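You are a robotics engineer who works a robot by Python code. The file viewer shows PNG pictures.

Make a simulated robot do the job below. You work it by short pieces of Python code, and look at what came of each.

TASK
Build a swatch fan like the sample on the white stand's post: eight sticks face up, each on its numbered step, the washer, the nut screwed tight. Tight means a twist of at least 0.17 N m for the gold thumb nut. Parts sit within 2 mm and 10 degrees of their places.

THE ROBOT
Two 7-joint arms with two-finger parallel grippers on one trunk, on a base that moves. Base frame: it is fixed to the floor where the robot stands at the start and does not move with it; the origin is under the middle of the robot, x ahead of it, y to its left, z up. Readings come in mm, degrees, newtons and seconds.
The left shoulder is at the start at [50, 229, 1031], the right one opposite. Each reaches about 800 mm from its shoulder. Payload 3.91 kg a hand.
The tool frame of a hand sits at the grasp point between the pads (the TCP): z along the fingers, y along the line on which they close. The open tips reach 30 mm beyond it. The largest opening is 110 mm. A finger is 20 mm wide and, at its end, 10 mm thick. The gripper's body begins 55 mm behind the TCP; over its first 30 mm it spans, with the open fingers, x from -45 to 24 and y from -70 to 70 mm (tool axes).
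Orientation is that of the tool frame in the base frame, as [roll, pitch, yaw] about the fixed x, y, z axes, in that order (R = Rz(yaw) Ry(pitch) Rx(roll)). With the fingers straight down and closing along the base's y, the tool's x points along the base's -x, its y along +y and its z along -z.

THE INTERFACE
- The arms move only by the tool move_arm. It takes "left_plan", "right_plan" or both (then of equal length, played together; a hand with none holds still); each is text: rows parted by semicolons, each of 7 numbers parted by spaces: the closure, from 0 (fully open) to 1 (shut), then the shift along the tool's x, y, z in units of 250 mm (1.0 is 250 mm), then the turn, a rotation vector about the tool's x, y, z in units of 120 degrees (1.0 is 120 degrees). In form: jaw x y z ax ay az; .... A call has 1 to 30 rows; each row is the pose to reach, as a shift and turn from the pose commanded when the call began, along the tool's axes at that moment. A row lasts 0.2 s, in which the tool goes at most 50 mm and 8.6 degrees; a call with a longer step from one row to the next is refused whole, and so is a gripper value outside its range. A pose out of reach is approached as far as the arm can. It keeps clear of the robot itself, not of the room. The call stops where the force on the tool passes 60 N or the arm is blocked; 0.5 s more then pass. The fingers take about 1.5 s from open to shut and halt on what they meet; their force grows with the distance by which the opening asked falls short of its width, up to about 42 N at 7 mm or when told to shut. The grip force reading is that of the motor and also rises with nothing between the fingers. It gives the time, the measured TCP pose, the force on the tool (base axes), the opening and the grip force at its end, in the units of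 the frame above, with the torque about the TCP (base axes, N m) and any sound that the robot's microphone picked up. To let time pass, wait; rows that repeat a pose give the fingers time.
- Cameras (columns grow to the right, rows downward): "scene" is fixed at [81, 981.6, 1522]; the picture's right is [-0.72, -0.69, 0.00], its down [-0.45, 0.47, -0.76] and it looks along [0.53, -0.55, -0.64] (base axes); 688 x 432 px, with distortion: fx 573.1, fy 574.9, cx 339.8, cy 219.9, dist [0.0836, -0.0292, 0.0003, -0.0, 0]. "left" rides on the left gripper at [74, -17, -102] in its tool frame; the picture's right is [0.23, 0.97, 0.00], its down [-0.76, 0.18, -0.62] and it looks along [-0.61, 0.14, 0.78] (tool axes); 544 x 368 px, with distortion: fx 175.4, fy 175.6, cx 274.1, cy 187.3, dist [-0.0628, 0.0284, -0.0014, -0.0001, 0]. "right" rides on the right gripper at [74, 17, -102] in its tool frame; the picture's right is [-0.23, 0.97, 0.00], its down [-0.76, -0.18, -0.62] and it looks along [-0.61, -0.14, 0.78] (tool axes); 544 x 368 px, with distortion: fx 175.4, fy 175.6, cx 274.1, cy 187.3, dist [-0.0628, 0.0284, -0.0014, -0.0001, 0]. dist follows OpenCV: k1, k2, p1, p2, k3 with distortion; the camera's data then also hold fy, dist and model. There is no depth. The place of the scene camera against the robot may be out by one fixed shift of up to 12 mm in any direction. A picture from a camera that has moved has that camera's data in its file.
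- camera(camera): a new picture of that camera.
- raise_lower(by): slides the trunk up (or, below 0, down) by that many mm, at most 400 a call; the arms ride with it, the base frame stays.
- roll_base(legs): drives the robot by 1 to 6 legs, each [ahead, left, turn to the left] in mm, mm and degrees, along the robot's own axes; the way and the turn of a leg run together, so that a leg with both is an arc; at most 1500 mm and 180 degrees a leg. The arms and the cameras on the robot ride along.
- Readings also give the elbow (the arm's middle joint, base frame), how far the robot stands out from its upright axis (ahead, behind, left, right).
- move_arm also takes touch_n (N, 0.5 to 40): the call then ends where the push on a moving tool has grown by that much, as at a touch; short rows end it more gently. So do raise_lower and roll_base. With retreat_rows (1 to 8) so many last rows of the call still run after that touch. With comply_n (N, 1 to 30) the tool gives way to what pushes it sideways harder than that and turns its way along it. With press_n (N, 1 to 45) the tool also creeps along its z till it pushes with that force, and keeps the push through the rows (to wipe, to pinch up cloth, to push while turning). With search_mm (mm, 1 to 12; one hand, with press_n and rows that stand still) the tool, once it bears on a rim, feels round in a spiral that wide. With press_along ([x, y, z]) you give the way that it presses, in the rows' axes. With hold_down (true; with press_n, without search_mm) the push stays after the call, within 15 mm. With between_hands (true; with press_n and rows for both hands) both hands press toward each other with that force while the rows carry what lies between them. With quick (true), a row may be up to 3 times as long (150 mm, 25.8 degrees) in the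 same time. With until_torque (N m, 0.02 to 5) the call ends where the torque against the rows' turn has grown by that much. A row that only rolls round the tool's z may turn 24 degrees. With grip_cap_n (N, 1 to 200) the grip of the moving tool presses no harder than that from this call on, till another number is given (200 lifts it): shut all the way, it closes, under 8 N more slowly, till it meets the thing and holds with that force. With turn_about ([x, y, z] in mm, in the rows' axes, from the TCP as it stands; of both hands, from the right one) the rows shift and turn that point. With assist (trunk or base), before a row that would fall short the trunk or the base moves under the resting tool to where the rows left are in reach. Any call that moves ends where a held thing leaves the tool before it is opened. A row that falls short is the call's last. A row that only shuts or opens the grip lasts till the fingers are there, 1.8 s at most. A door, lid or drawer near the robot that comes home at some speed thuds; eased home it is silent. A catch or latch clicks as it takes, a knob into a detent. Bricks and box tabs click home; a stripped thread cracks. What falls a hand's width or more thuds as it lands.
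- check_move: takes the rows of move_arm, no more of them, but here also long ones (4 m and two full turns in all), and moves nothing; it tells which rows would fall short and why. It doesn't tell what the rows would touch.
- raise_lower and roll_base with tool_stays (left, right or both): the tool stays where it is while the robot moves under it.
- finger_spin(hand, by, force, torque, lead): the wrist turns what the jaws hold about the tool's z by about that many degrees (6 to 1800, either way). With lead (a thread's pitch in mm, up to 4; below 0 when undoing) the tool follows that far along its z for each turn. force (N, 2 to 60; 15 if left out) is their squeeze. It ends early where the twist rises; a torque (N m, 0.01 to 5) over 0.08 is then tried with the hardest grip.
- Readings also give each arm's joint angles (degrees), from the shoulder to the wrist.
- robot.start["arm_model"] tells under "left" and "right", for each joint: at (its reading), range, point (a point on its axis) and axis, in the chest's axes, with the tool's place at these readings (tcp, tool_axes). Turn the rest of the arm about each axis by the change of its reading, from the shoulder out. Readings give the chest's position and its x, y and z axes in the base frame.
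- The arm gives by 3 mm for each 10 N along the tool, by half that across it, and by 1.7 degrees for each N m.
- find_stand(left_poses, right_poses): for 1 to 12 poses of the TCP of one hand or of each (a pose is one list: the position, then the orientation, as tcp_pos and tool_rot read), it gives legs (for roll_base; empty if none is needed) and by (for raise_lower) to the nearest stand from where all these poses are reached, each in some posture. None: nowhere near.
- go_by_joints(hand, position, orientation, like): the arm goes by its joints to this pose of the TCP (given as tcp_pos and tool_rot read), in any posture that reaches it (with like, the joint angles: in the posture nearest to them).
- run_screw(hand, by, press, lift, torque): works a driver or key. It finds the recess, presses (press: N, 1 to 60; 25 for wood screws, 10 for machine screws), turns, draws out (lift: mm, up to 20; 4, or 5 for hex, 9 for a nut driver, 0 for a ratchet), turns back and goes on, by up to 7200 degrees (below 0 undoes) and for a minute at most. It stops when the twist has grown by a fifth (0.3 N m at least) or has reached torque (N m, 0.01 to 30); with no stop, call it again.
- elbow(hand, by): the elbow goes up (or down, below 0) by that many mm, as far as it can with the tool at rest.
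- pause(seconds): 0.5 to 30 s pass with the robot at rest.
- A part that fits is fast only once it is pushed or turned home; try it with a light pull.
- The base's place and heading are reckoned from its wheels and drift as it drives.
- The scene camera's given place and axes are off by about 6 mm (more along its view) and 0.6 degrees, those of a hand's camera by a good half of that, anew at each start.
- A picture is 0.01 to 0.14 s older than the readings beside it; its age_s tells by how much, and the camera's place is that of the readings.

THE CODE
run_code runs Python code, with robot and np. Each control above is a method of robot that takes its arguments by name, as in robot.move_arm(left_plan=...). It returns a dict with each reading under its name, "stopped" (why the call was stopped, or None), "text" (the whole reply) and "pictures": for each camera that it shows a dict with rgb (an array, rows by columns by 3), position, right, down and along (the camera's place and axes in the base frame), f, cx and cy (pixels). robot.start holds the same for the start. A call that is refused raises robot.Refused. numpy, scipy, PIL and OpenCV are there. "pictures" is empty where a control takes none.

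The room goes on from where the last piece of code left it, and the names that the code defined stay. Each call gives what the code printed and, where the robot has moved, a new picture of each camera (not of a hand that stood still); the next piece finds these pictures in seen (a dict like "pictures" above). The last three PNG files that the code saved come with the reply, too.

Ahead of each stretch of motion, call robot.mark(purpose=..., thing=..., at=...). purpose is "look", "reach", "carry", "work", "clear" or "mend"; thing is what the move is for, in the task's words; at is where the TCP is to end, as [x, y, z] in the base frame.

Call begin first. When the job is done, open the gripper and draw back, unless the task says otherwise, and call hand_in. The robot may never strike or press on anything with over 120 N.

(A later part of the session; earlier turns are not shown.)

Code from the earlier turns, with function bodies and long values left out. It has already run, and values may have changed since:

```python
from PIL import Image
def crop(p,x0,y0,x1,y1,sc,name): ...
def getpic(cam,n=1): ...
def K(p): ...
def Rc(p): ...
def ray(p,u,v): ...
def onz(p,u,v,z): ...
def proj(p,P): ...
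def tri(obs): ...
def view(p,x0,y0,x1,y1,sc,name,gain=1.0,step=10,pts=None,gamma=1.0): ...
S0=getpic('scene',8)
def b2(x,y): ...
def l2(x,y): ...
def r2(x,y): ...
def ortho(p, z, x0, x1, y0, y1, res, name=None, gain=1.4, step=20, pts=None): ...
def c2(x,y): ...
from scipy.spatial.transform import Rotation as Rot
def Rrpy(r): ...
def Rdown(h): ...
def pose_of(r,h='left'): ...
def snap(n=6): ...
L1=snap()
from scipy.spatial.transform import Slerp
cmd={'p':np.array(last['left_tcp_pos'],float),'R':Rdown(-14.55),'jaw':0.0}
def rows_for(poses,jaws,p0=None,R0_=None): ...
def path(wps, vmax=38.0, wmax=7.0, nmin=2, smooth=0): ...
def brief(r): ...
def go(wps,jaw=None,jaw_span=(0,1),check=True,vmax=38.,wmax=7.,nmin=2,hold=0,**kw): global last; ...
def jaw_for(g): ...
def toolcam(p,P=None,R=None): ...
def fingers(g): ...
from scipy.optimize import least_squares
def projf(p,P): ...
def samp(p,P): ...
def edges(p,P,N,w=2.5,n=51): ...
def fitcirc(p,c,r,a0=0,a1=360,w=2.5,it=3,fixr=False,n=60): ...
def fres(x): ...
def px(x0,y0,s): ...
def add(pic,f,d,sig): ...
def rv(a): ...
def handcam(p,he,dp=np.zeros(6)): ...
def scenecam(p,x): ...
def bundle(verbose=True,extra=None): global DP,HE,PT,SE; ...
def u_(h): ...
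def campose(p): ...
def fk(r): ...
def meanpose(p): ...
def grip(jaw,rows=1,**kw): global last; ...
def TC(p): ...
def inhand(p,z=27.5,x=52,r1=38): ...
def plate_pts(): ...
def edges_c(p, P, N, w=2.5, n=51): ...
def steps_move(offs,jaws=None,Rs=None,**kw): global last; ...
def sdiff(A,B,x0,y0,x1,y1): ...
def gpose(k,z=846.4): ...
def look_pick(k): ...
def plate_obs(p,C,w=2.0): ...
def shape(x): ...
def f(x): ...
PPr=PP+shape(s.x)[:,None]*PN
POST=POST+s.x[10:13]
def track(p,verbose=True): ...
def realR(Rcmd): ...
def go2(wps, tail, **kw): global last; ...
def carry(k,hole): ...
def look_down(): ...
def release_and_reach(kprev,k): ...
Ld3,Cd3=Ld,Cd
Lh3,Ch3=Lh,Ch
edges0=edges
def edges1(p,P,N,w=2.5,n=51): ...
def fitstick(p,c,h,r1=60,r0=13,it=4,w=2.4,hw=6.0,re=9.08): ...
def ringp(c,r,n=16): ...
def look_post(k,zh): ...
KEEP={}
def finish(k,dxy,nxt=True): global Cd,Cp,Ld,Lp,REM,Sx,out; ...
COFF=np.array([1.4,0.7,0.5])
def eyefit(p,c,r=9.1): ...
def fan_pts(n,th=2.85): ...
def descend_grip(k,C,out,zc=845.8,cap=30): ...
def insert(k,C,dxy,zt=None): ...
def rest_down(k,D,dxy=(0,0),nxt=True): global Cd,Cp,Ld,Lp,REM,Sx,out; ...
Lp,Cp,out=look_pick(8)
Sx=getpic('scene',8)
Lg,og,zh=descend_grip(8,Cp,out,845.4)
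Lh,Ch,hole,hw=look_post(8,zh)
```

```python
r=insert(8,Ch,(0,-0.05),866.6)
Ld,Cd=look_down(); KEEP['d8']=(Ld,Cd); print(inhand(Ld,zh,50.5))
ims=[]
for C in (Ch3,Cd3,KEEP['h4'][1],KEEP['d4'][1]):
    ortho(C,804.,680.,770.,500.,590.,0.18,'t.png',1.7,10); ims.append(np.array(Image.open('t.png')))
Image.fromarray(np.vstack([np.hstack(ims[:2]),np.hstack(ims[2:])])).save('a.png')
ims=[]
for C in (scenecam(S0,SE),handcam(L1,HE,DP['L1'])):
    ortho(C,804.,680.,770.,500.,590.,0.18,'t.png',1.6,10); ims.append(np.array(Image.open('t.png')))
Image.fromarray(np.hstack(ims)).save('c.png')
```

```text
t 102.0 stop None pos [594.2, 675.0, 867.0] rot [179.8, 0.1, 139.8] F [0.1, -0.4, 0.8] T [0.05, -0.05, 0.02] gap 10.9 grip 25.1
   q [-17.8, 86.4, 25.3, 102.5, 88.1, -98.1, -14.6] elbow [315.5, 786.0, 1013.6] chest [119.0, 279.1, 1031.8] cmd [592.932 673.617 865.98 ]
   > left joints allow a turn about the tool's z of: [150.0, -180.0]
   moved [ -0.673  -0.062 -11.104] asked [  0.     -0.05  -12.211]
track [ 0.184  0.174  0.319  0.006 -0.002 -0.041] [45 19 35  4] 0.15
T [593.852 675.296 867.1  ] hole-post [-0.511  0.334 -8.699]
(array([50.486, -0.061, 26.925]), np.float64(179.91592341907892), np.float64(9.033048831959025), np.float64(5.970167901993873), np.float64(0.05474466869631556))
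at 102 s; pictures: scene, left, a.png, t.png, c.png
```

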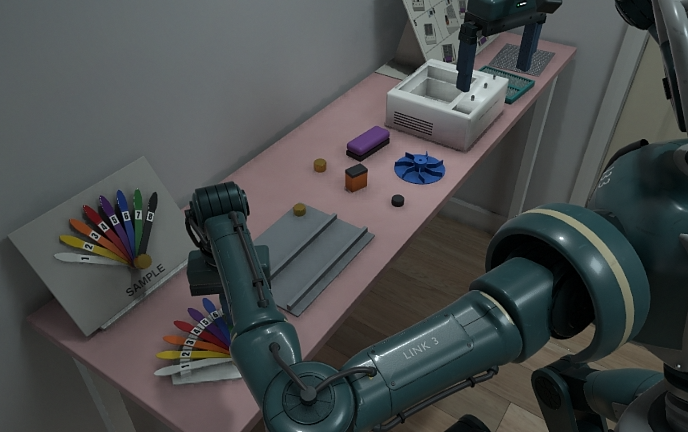

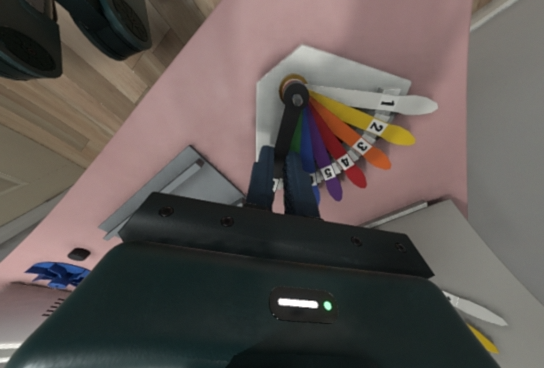

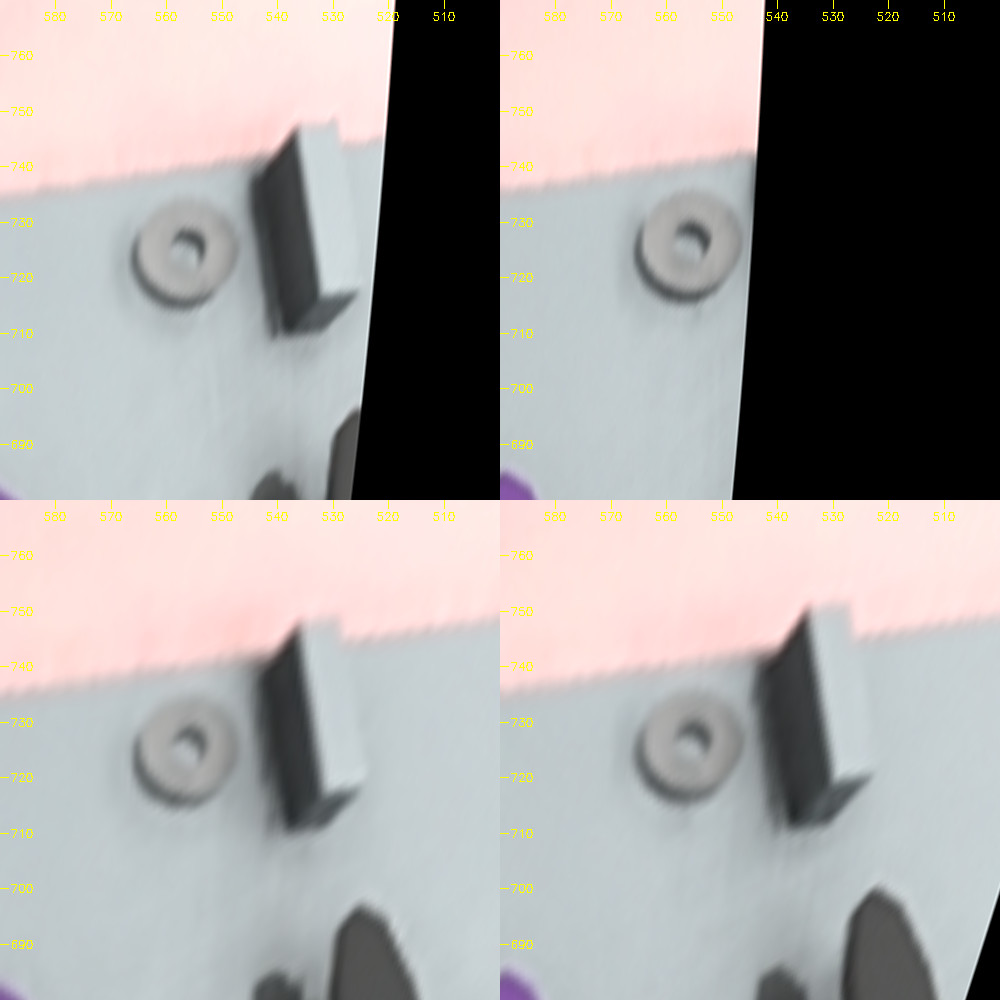

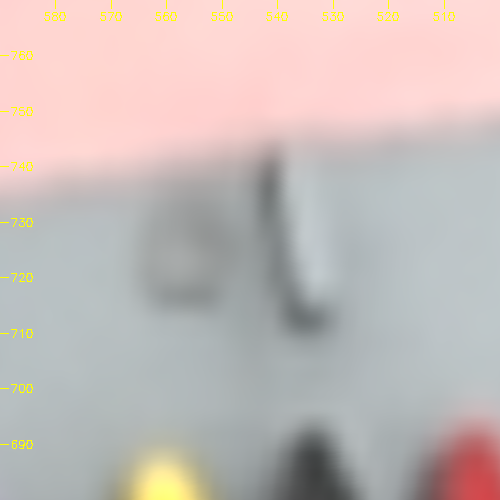

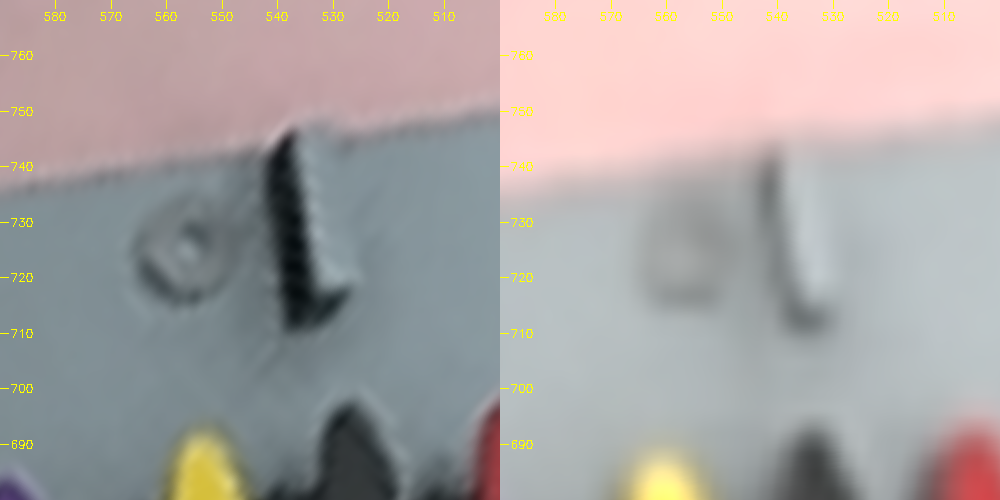

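```python
robot.mark(purpose='clear',thing='stick 8',at=(cmd['p']+[0,0,20]).tolist())
grip(jaw_for(16.5))
WA=np.array([724.0,556.7,804.5])
robot.mark(purpose='reach',thing='washer',at=[724,556.7,834])
p0=cmd['p'].copy(); R0_=cmd['R']; R1_=Rdown(-80); sl=Slerp([0,1],Rot.from_matrix([R0_,R1_]))
Hh=np.r_[WA[:2]-[1.2,0.5],847.]
a=p0+0.12*(Hh-p0); a[2]=895; b=p0+0.85*(Hh-p0); b[2]=885
r=go2([(p0+[0,0,16],R0_),(a,sl(0.1).as_matrix()),(b,sl(0.92).as_matrix()),(Hh+[0,0,14],R1_),(Hh,R1_)],[[0,0,-4],[0,0,-6],[0,0,-7],[0,0,-7]],jaw=jaw_for(24),jaw_span=(0.25,0.26))
Lw=snap(10); Cw=handcam(Lw,HE); print(Cw['T'])
ortho(Cw,805.,680.,770.,510.,600.,0.1,'a.png',1.5,10,ringp(WA,9))
Sx=getpic('scene',8); view(Sx,145,275,275,390,9,'c.png',1.7,10,projf(scenecam(Sx,SE),fan_pts(8)-[0,0,0.4]))
```

```text
t 102.6 stop None pos [594.2, 675.0, 866.9] rot [179.8, 0.1, 139.8] F [-0.5, -0.5, -0.3] T [0.01, -0.02, 0.02] gap 17.0 grip 0.0
   q [-17.8, 86.4, 25.3, 102.5, 88.1, -98.1, -14.6] elbow [315.5, 786.0, 1013.6] chest [119.0, 279.1, 1031.8] cmd [592.932 673.617 865.98 ]
   > left_mean force: [0.27, 0.03, 0.33]
   > right_mean force: [0.16, 0.0, -0.23]
   > left joints allow a turn about the tool's z of: [150.0, -180.0]
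every row is in reach
t 105.3 stop None pos [724.0, 558.0, 841.7] rot [180.0, -0.1, 100.2] F [0.5, 0.1, 1.1] T [0.02, 0.04, -0.04] gap 24.0 grip 0.1
   q [-58.5, 129.1, 37.5, 76.3, 116.7, -70.3, -53.6] elbow [462.4, 668.2, 1124.9] chest [119.0, 279.1, 1031.3] cmd [722.8 556.2 840. ]
   > left joints allow a turn about the tool's z of: [120.0, -240.0]
[724.253 557.89  841.372]
at 105 s; pictures: scene, left, a.png, c.png
```

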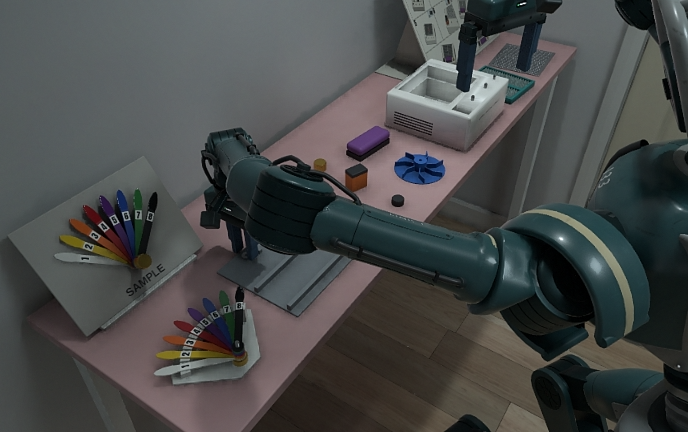

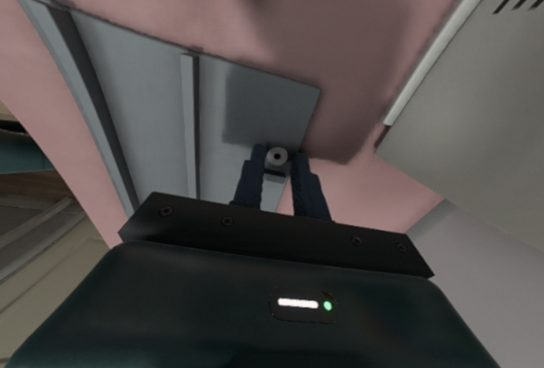

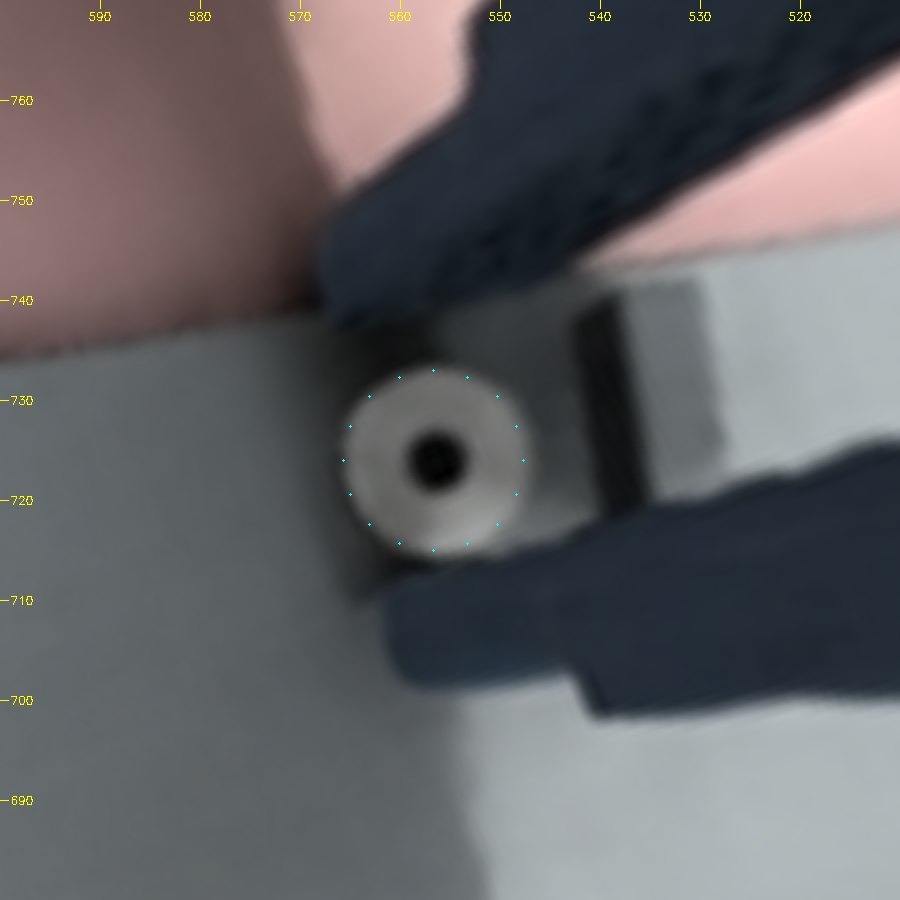

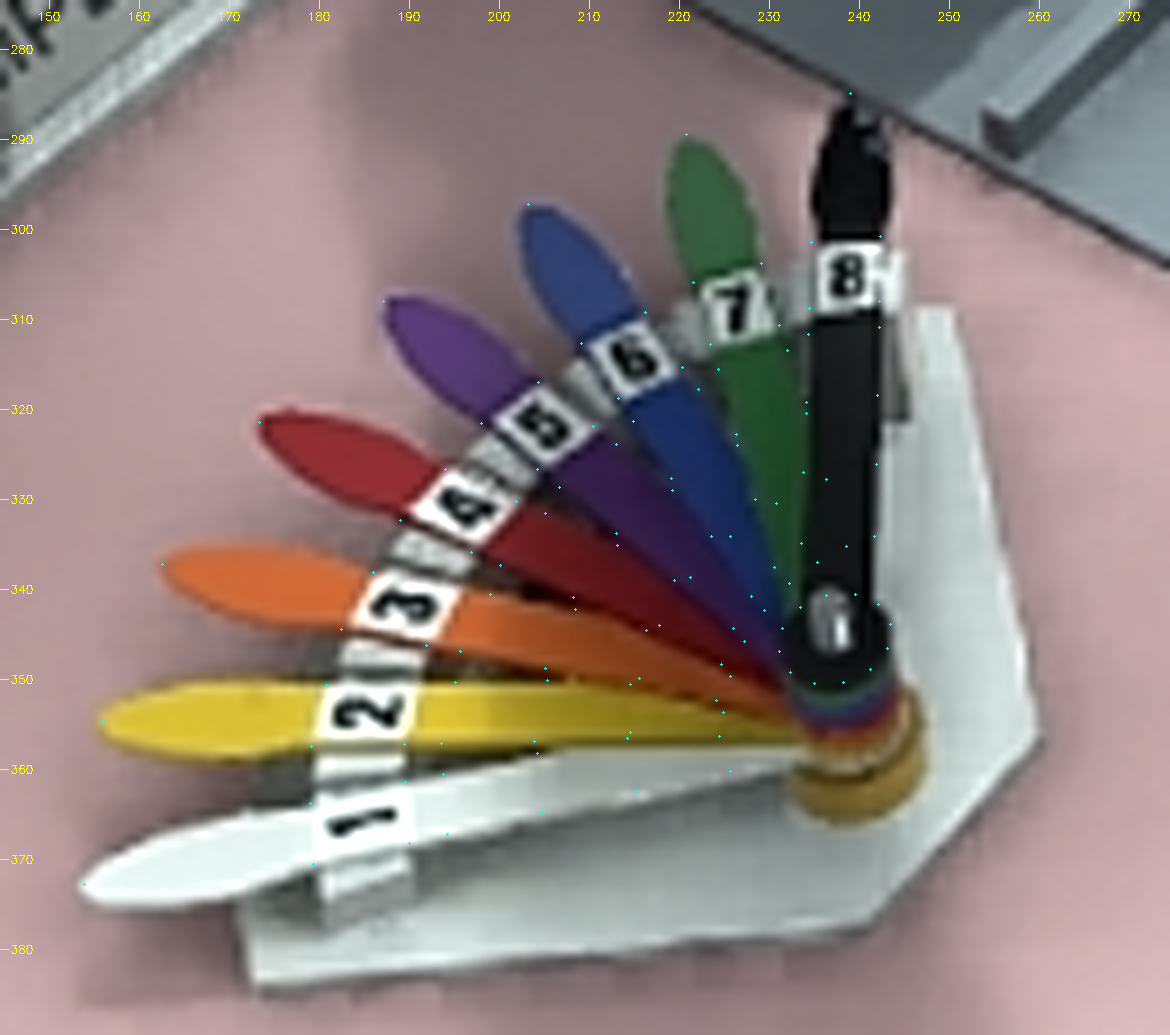

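```python
print(fitcirc(Cw,[724,556.2,805],9,w=1.5),fitcirc(Cw,[724,556.2,805],3,w=1.2))
zs=np.cumsum([1.5,1.5,1.2,1,0.8,0.7,0.7,0.7,0.7,0.7,0.7,0.7,0.7])
xy=cmd['p'][:2]+[-0.1,-1.0]
r=steps_move([[-0.1,-1.0,-z] for z in zs],touch_n=3); cmd['p'][:2]=xy
Lw2=snap(10); Cw2=handcam(Lw2,HE); print(Cw2['T'])
print(fitcirc(TC(Lw2),[0,0,29],9,w=2.),fitcirc(TC(Lw2),[0,0,29],3,w=1.8))
view(Lw2,245,130,315,195,14,'a.png',1.8,10,projf(TC(Lw2),ringp([0,0,29],9)),0.8)
```

```text
(array([723.875, 556.319, 805.   ]), np.float64(9.316402192868228), np.float64(0.1399012767232605)) (array([723.856, 556.296, 805.   ]), np.float64(2.9123024217096836), np.float64(0.061918686370564587))
t 107.4 stop stopped in row 8 (left hand): the force on the tool changed by as much as was asked; the commanded pose now lies on the row's line, as far along as the tool got pos [723.7, 556.9, 835.3] rot [180.0, -0.1, 100.2] F [-0.9, -0.4, 1.4] T [0.01, 0.0, 0.03] gap 24.0 grip 0.1
   q [-59.1, 129.2, 37.4, 76.6, 116.5, -69.5, -53.3] elbow [461.4, 667.1, 1121.7] chest [119.0, 279.1, 1031.3] cmd [722.113 554.768 834.149]
   > left joints allow a turn about the tool's z of: [120.0, -240.0]
   > stopped in row 8 (left hand): the force on the tool changed by as much as was asked; the commanded pose now lies on the row's line, as far along as the tool got
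   moved [-0.687 -1.432 -5.851] asked [ -0.1  -1.  -11.6]
[723.706 556.756 835.049]
(array([ 0.076,  0.015, 29.   ]), np.float64(9.14772677008088), np.float64(0.17349614973495936)) (array([ 0.087, -0.062, 29.   ]), np.float64(3.0486351186605853), np.float64(0.03700856471597399))
at 107 s; pictures: scene, left, a.png
```

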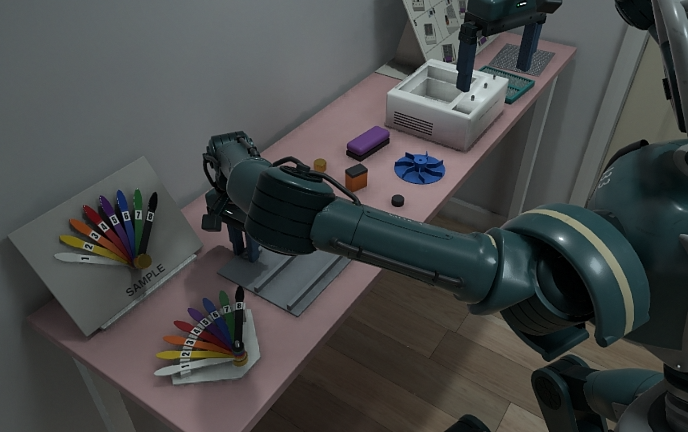

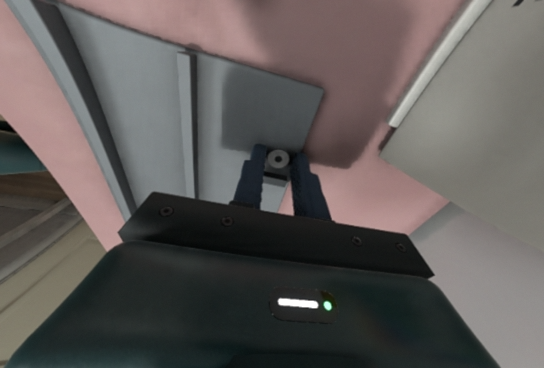

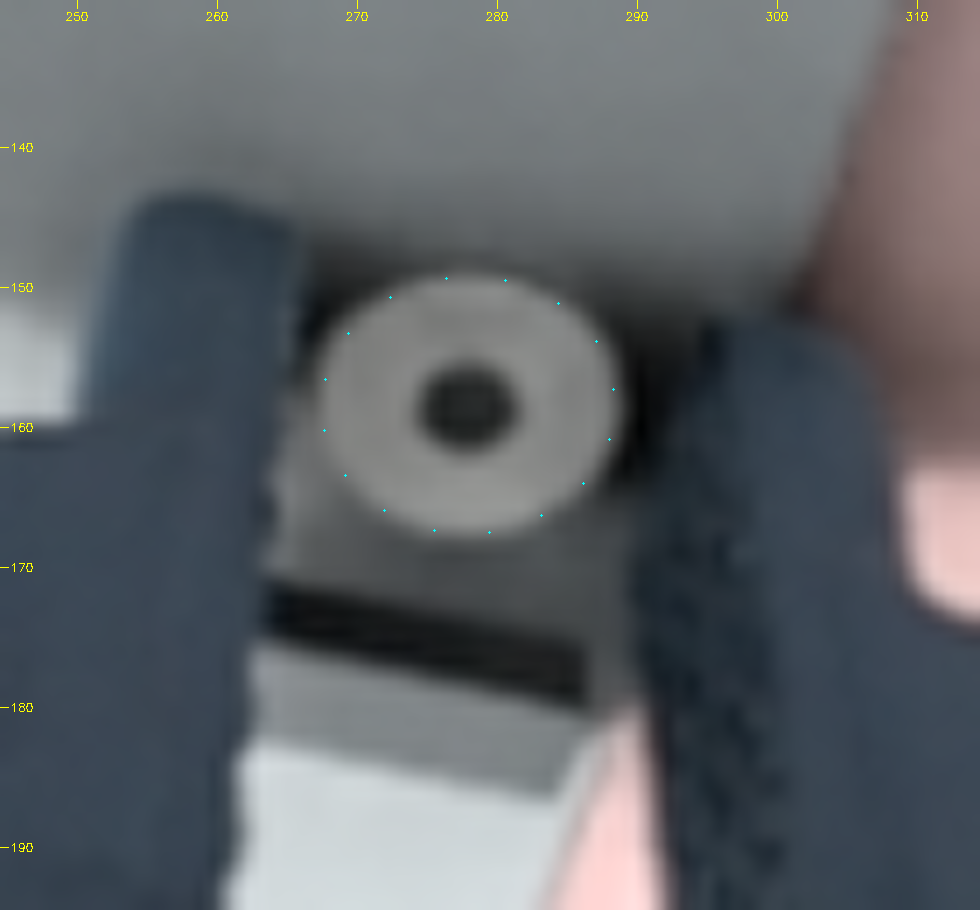

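```python
r=grip(1.0,grip_cap_n=15)
Lw3=snap(10); Cw3=handcam(Lw3,HE); print(Cw3['T'])
print(fitcirc(TC(Lw3),[0,0,29.2],3,w=1.5))
view(Lw3,245,130,315,195,14,'a.png',1.8,10,projf(TC(Lw3),ringp([0,0,29],9)),0.8)
```

```text
t 108.3 stop None pos [724.6, 555.7, 834.7] rot [180.0, -0.1, 100.2] F [0.2, 0.2, 0.3] T [0.01, 0.01, 0.04] gap 16.4 grip 12.1
   q [-59.2, 129.3, 37.5, 76.5, 116.5, -69.5, -53.3] elbow [464.5, 666.9, 1121.1] chest [119.0, 279.1, 1031.3] cmd [722.7   555.2   834.149]
   > left_mean force: [-0.22, -0.15, 0.15]
   > right_mean force: [-0.08, 0.12, -0.28]
   > left joints allow a turn about the tool's z of: [120.0, -240.0]
[724.176 556.047 834.973]
(array([ 1.607,  1.001, 29.2  ]), np.float64(3.704589682192246), np.float64(0.5302584529241122))
at 108 s; pictures: scene, left, a.png
```

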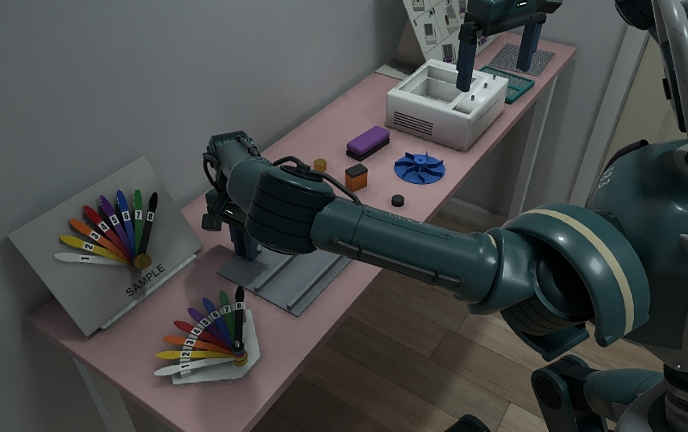

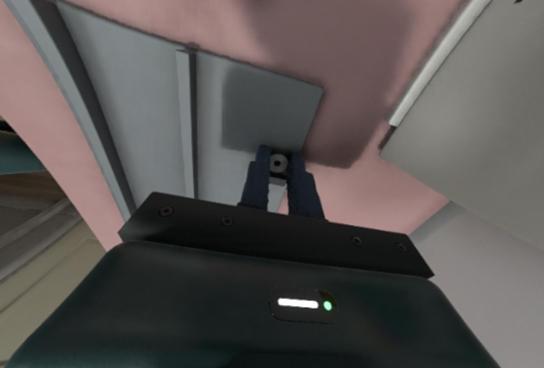

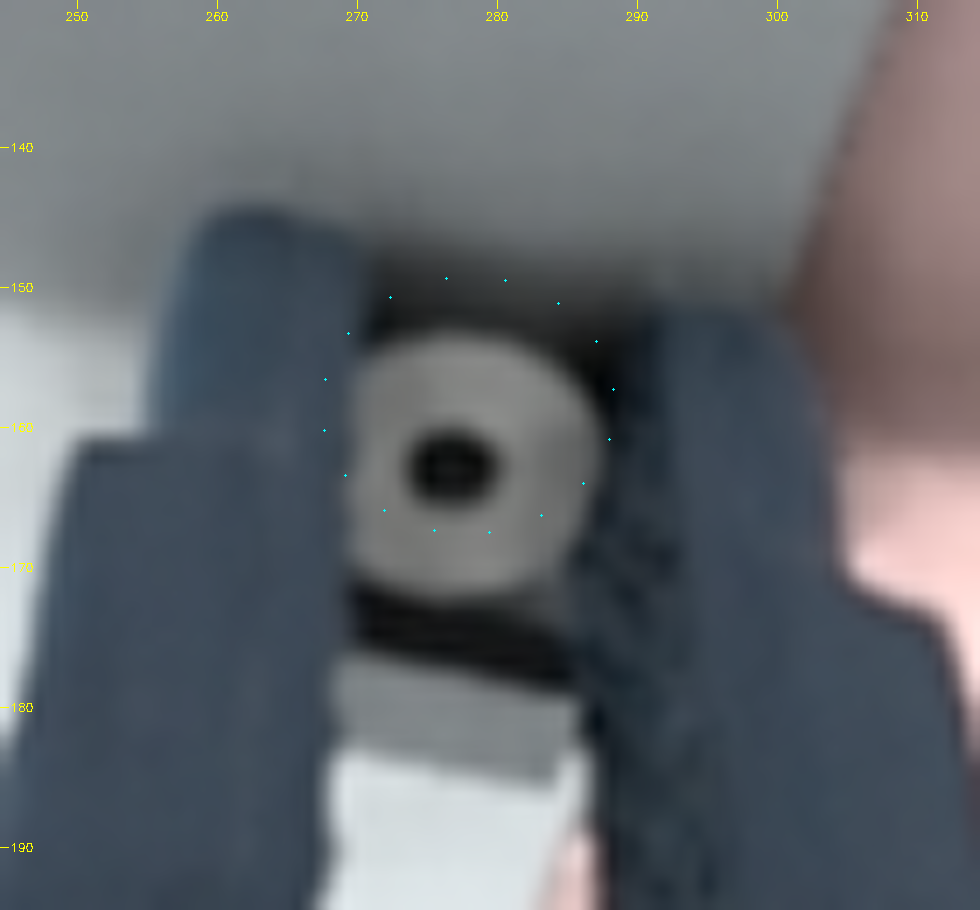

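```python
def washfit(p,c,z=29.2):
    T=TC(p); h=fitcirc(T,[c[0],c[1],z],3,w=1.3); c=h[0].copy()
    a=np.radians(np.r_[np.linspace(-35,75,30),np.linspace(120,220,28)]); N=np.stack([np.cos(a),np.sin(a),0*a],-1); r=9.1
    for i in range(2):
        E,g=edges0(T,c+r*N,N,1.6)
        s=least_squares(lambda x:(np.hypot((E[:,0]-x[0])/x[1],(E[:,1]-h[0][1])/x[2])-1)*9,[c[0],9,9],loss='soft_l1',f_scale=0.15)
    return h,s.x,np.std(s.fun)
print(washfit(Lw2,[0,0])); print(washfit(Lw3,[-4.4,0]))
A=ortho(TC(Lw2),29.2,-25.,25.,-22.,22.,0.08); B=ortho(TC(Lw3),29.2,-25.,25.,-22.,22.,0.08)
Image.fromarray(np.clip(255*(np.clip(np.hstack([A,B])*1.8,0,255)/255)**0.7,0,255).astype(np.uint8)).save('b.png')
Sx2=getpic('scene',8); view(Sx2,215,225,275,280,16,'c.png',2.5,10,None,0.8)
```

```text
((array([-0.024, -0.033, 29.2  ]), np.float64(3.0532488008091234), np.float64(0.03718759173872031)), array([-0.067,  9.027,  9.34 ]), np.float64(0.10806987573886633))
((array([-4.483,  0.078, 29.2  ]), np.float64(2.8620838379178823), np.float64(0.05192203946035103)), array([-4.581,  9.423,  9.48 ]), np.float64(0.27902377043348936))
at 108 s; pictures: b.png, c.png
```

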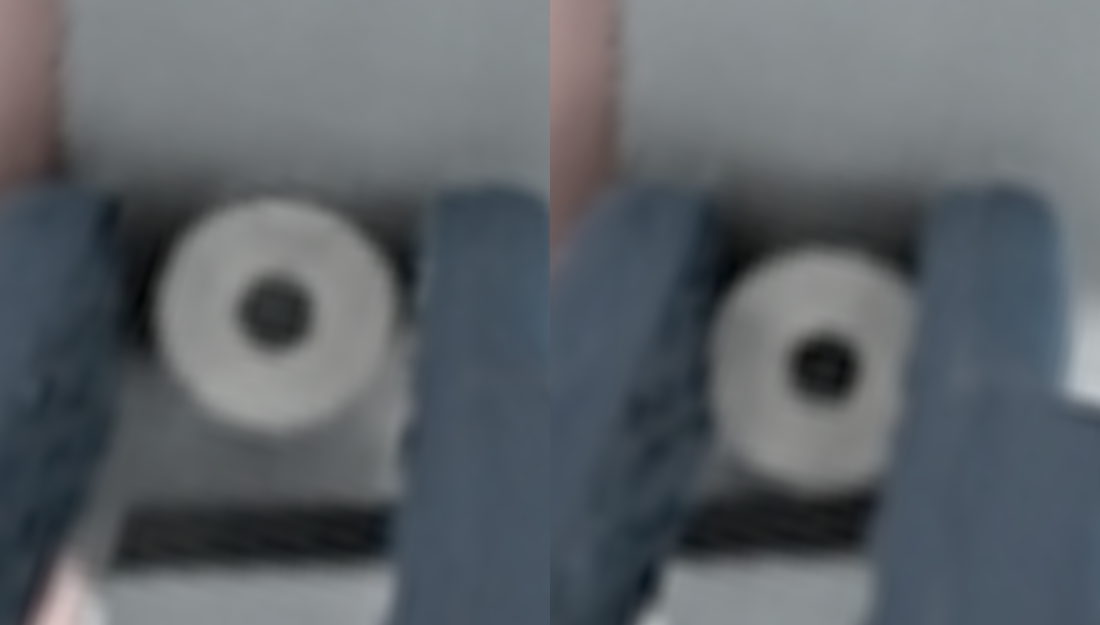

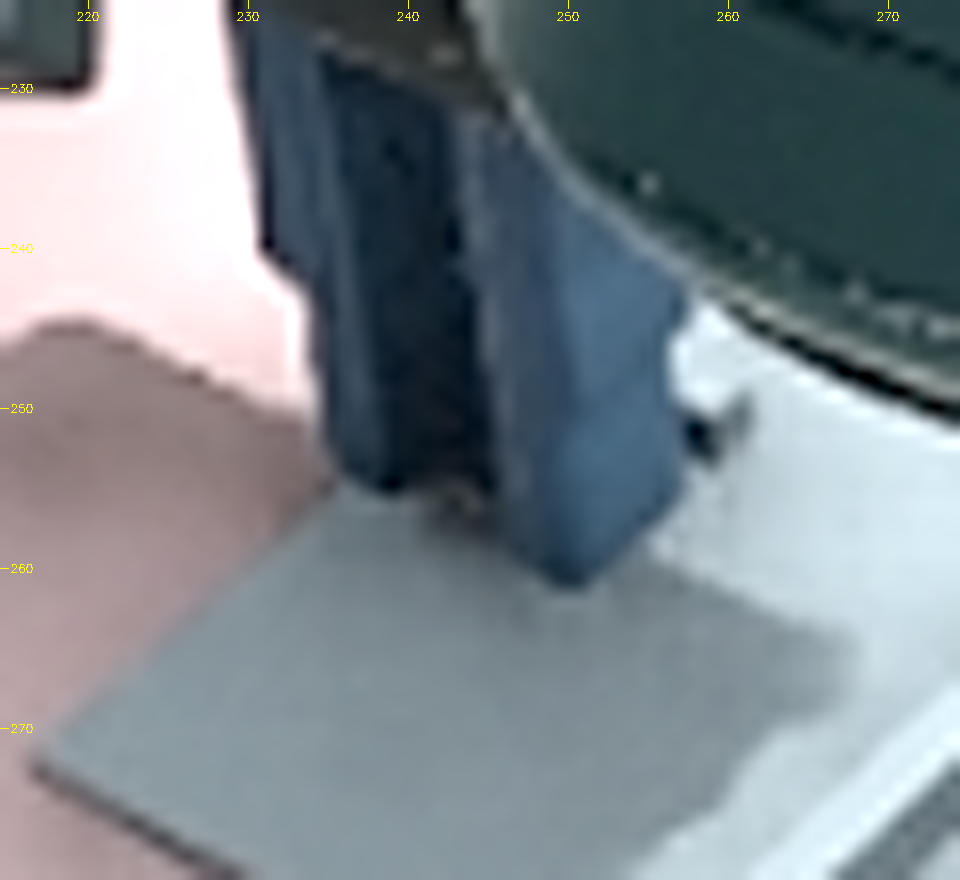

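```python
robot.mark(purpose='carry',thing='washer',at=[552,710.6,870])
r=steps_move([[0,0.3,3],[0,0.8,8],[0,1.2,13],[0,1.5,16]])
Lw4=snap(10); print(washfit(Lw4,[-4.4,0]))
A=ortho(TC(Lw3),29.2,-25.,25.,-22.,22.,0.08); B=ortho(TC(Lw4),29.2,-25.,25.,-22.,22.,0.08)
Image.fromarray(np.clip(255*(np.clip(np.hstack([A,B])*1.8,0,255)/255)**0.7,0,255).astype(np.uint8)).save('b.png')
Sx2=getpic('scene',8); view(Sx2,215,220,275,275,16,'c.png',2.5,10,None,0.8)
```

```text
t 109.4 stop None pos [724.5, 557.9, 851.1] rot [180.0, -0.1, 100.2] F [-0.3, 0.8, -0.1] T [-0.01, 0.0, 0.02] gap 16.4 grip 12.3
   q [-57.3, 129.1, 37.7, 76.3, 116.8, -71.6, -53.6] elbow [458.0, 668.9, 1128.1] chest [118.9, 279.1, 1031.3] cmd [722.7   556.7   850.149]
   > left joints allow a turn about the tool's z of: [120.0, -240.0]
   moved [ 0.403  1.633 16.479] asked [ 0.   1.5 16. ]
((array([-4.562,  0.071, 29.2  ]), np.float64(3.017015968004219), np.float64(0.09435986462325004)), array([-4.308,  9.314,  9.25 ]), np.float64(0.4926778499670316))
at 109 s; pictures: scene, left, b.png, c.png
```

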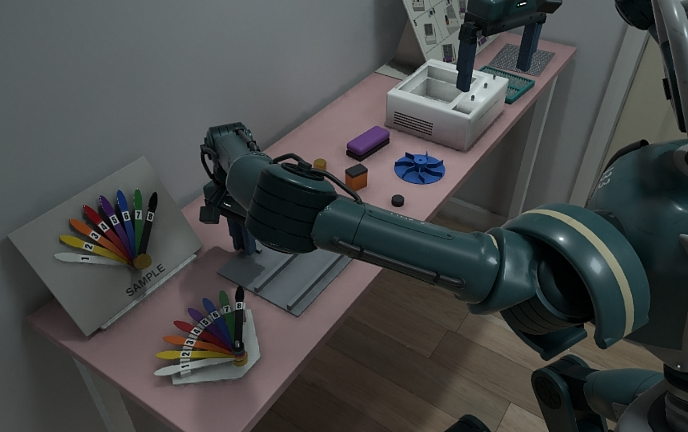

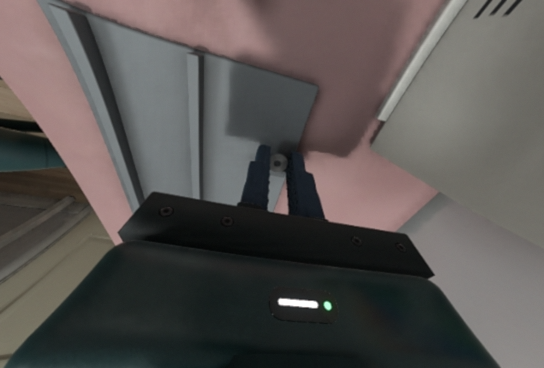

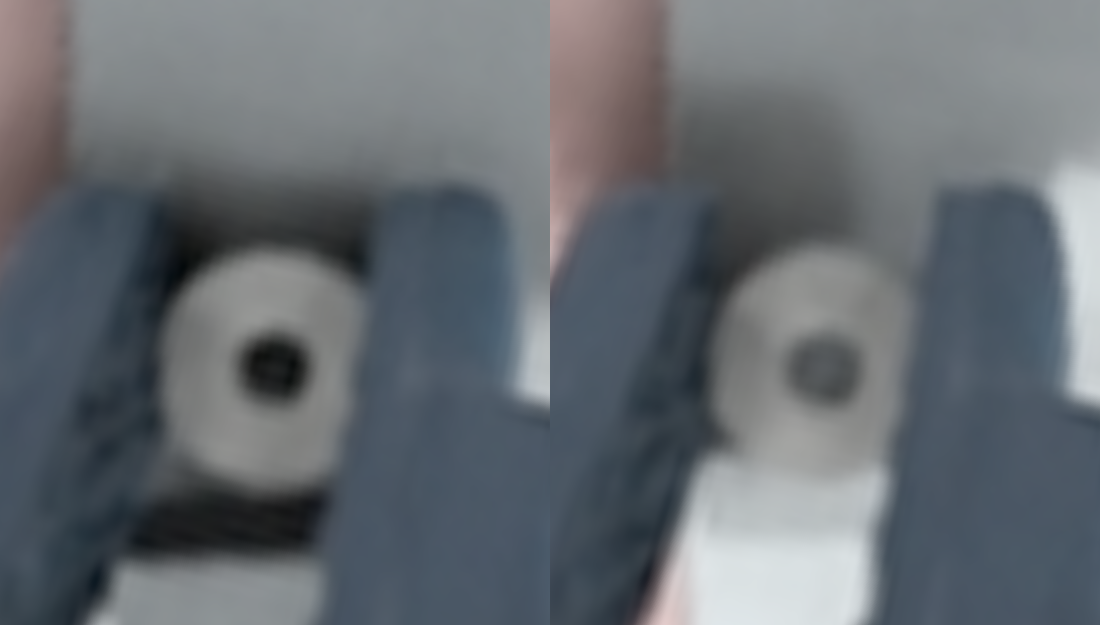

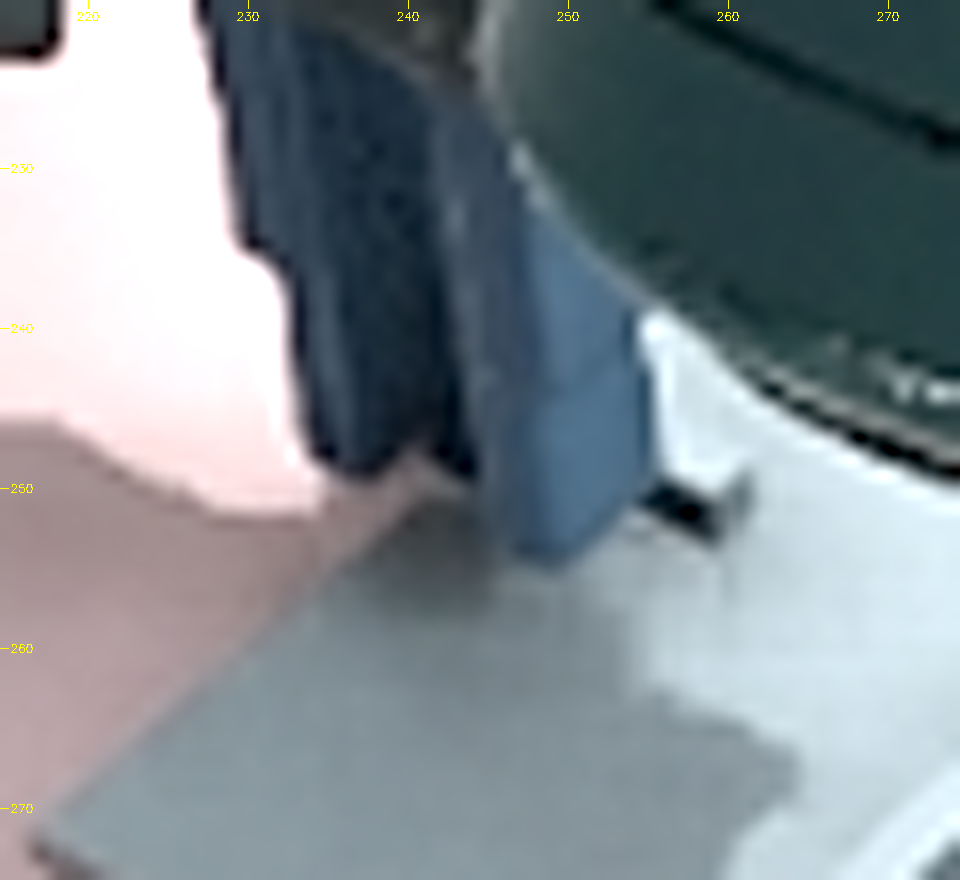

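```python
hole=np.array([-4.5,0.07,29.2]); R1_=Rdown(-43); T=POST+[0,0,4]-realR(R1_)@hole; print(T)
W=T-COFF+[0,0,7]; p0=cmd['p'].copy(); R0_=cmd['R']; sl=Slerp([0,1],Rot.from_matrix([R0_,R1_]))
a=p0+0.12*(W-p0); a[2]=886; b=p0+0.85*(W-p0); b[2]=896
r=go2([(a,sl(0.08).as_matrix()),(b,sl(0.92).as_matrix()),(W,R1_)],[[0,0,-3.5],[0,0,-5.5],[0,0,-7],[0,0,-7]],vmax=28)
def look_wash():
    p=snap(10); C=track(p); print('T',C['T'],'hole-post',C['T']+C['TR']@hole-POST)
    view(p,250,130,305,185,17,'a.png',1.5,10,np.r_[projf(C,ringp(POST,2,12)),projf(TC(p),ringp(hole,9,24)),projf(C,ringp(np.r_[POST[:2],816.7],12,36))],0.8)
    return p,C
Lh,Ch=look_wash(); view(Lh,200,80,370,215,7,'b.png',1.2,10,projf(Ch,PPr))
```

```text
[552.085 710.85  882.051]
every row is in reach
t 112.4 stop None pos [551.7, 710.9, 881.9] rot [180.0, -0.1, 137.0] F [0.1, 0.0, -0.1] T [-0.01, 0.02, -0.03] gap 16.4 grip 12.6
   q [-27.9, 74.5, 47.8, 106.4, 81.5, -111.9, -23.4] elbow [280.3, 787.8, 965.0] chest [119.4, 278.7, 1030.8] cmd [550.685 710.15  881.551]
   > left joints allow a turn about the tool's z of: [150.0, -190.0]
track [ 0.469  0.056  0.418  0.017 -0.011 -0.081] [45 19 12  5] 0.19
T [552.081 711.19  882.851] hole-post [-0.175  0.489  4.764]
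at 112 s; pictures: scene, left, a.png, b.png
```

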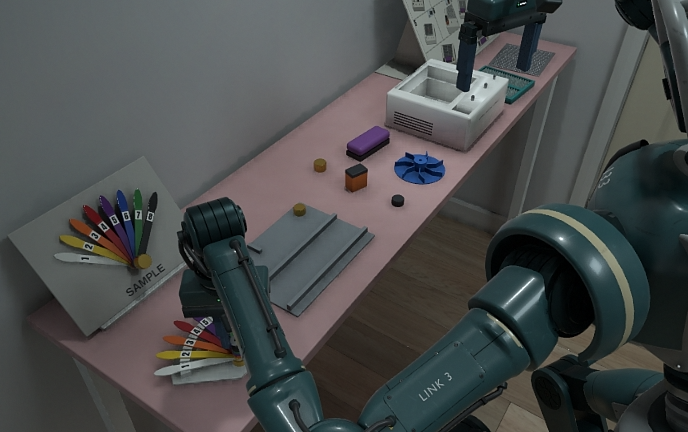

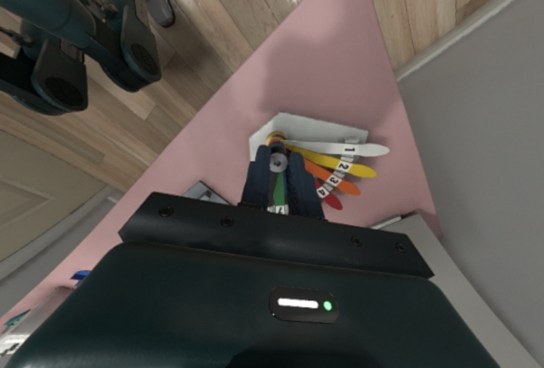

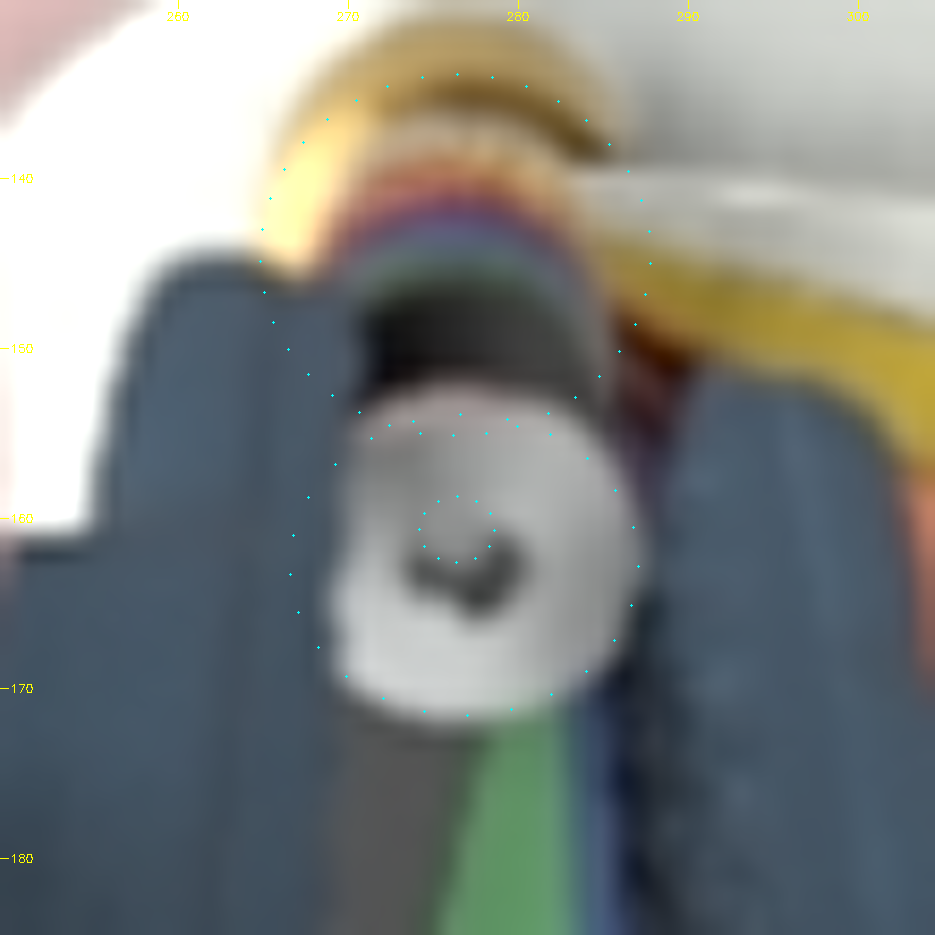

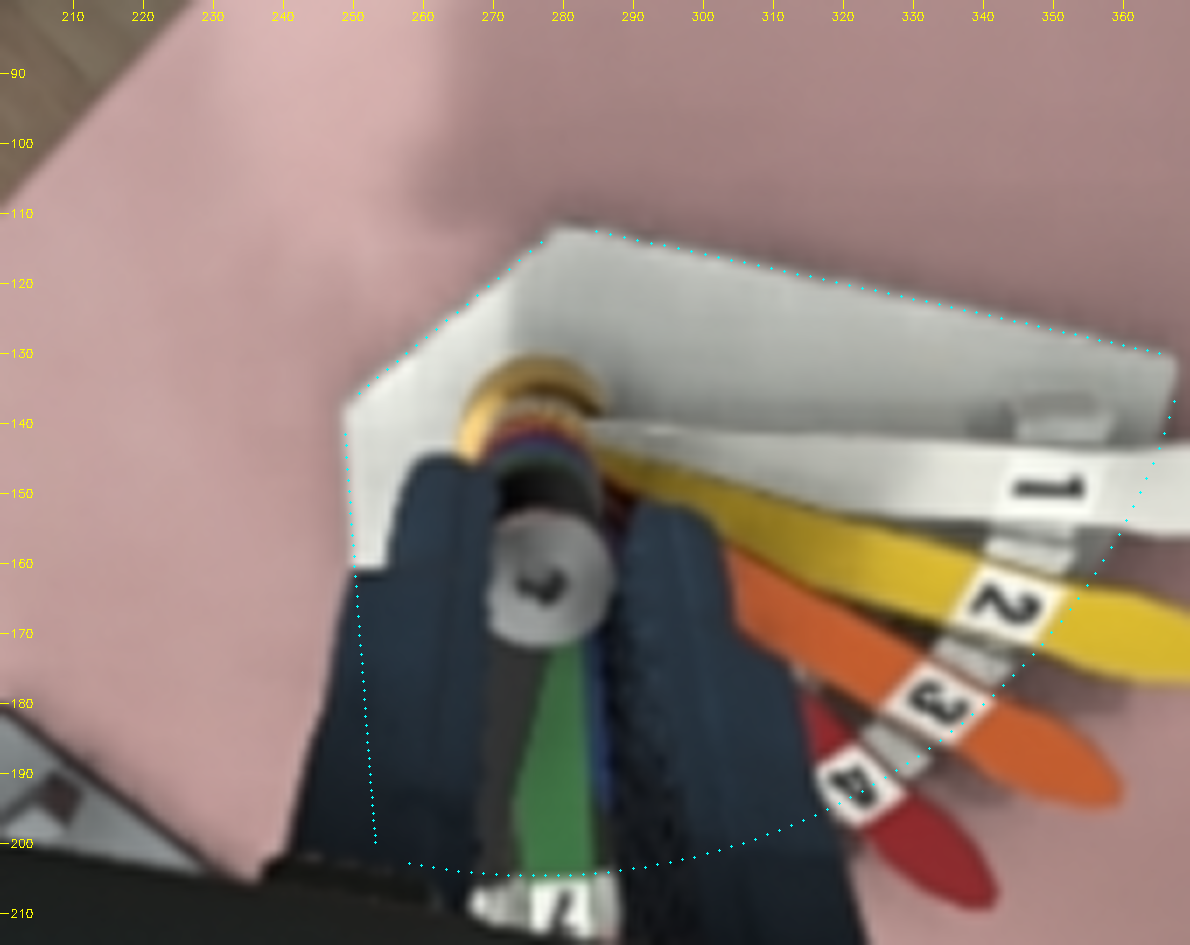

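```python
KEEP['hw']=(Lh,Ch)
zs=np.cumsum([1.2,1.2,1,1,1,1,1.2,1.4,1.4,1.2,1,0.8,0.5,0])
xy=cmd['p'][:2]+[0.4,-0.3]
r=steps_move([[0.4,-0.3,-z] for z in zs],touch_n=3.5); cmd['p'][:2]=xy
Ld,Cd=look_wash()
```

```text
t 115.4 stop None pos [551.4, 710.5, 869.6] rot [180.0, 0.0, 137.0] F [0.6, -0.8, 0.2] T [-0.05, 0.02, -0.02] gap 16.4 grip 12.6
   q [-31.4, 74.4, 48.6, 106.6, 81.3, -109.1, -23.5] elbow [277.9, 788.2, 960.6] chest [119.4, 278.7, 1030.3] cmd [551.085 709.85  867.651]
   > left joints allow a turn about the tool's z of: [140.0, -190.0]
   moved [  0.756  -0.075 -12.139] asked [  0.4  -0.3 -13.9]
track [ 0.552  0.086  0.446  0.009 -0.006 -0.02 ] [45 19  9  3] 0.19
T [552.418 710.619 870.246] hole-post [ 0.216 -0.093 -7.833]
at 115 s; pictures: scene, left, a.png
```

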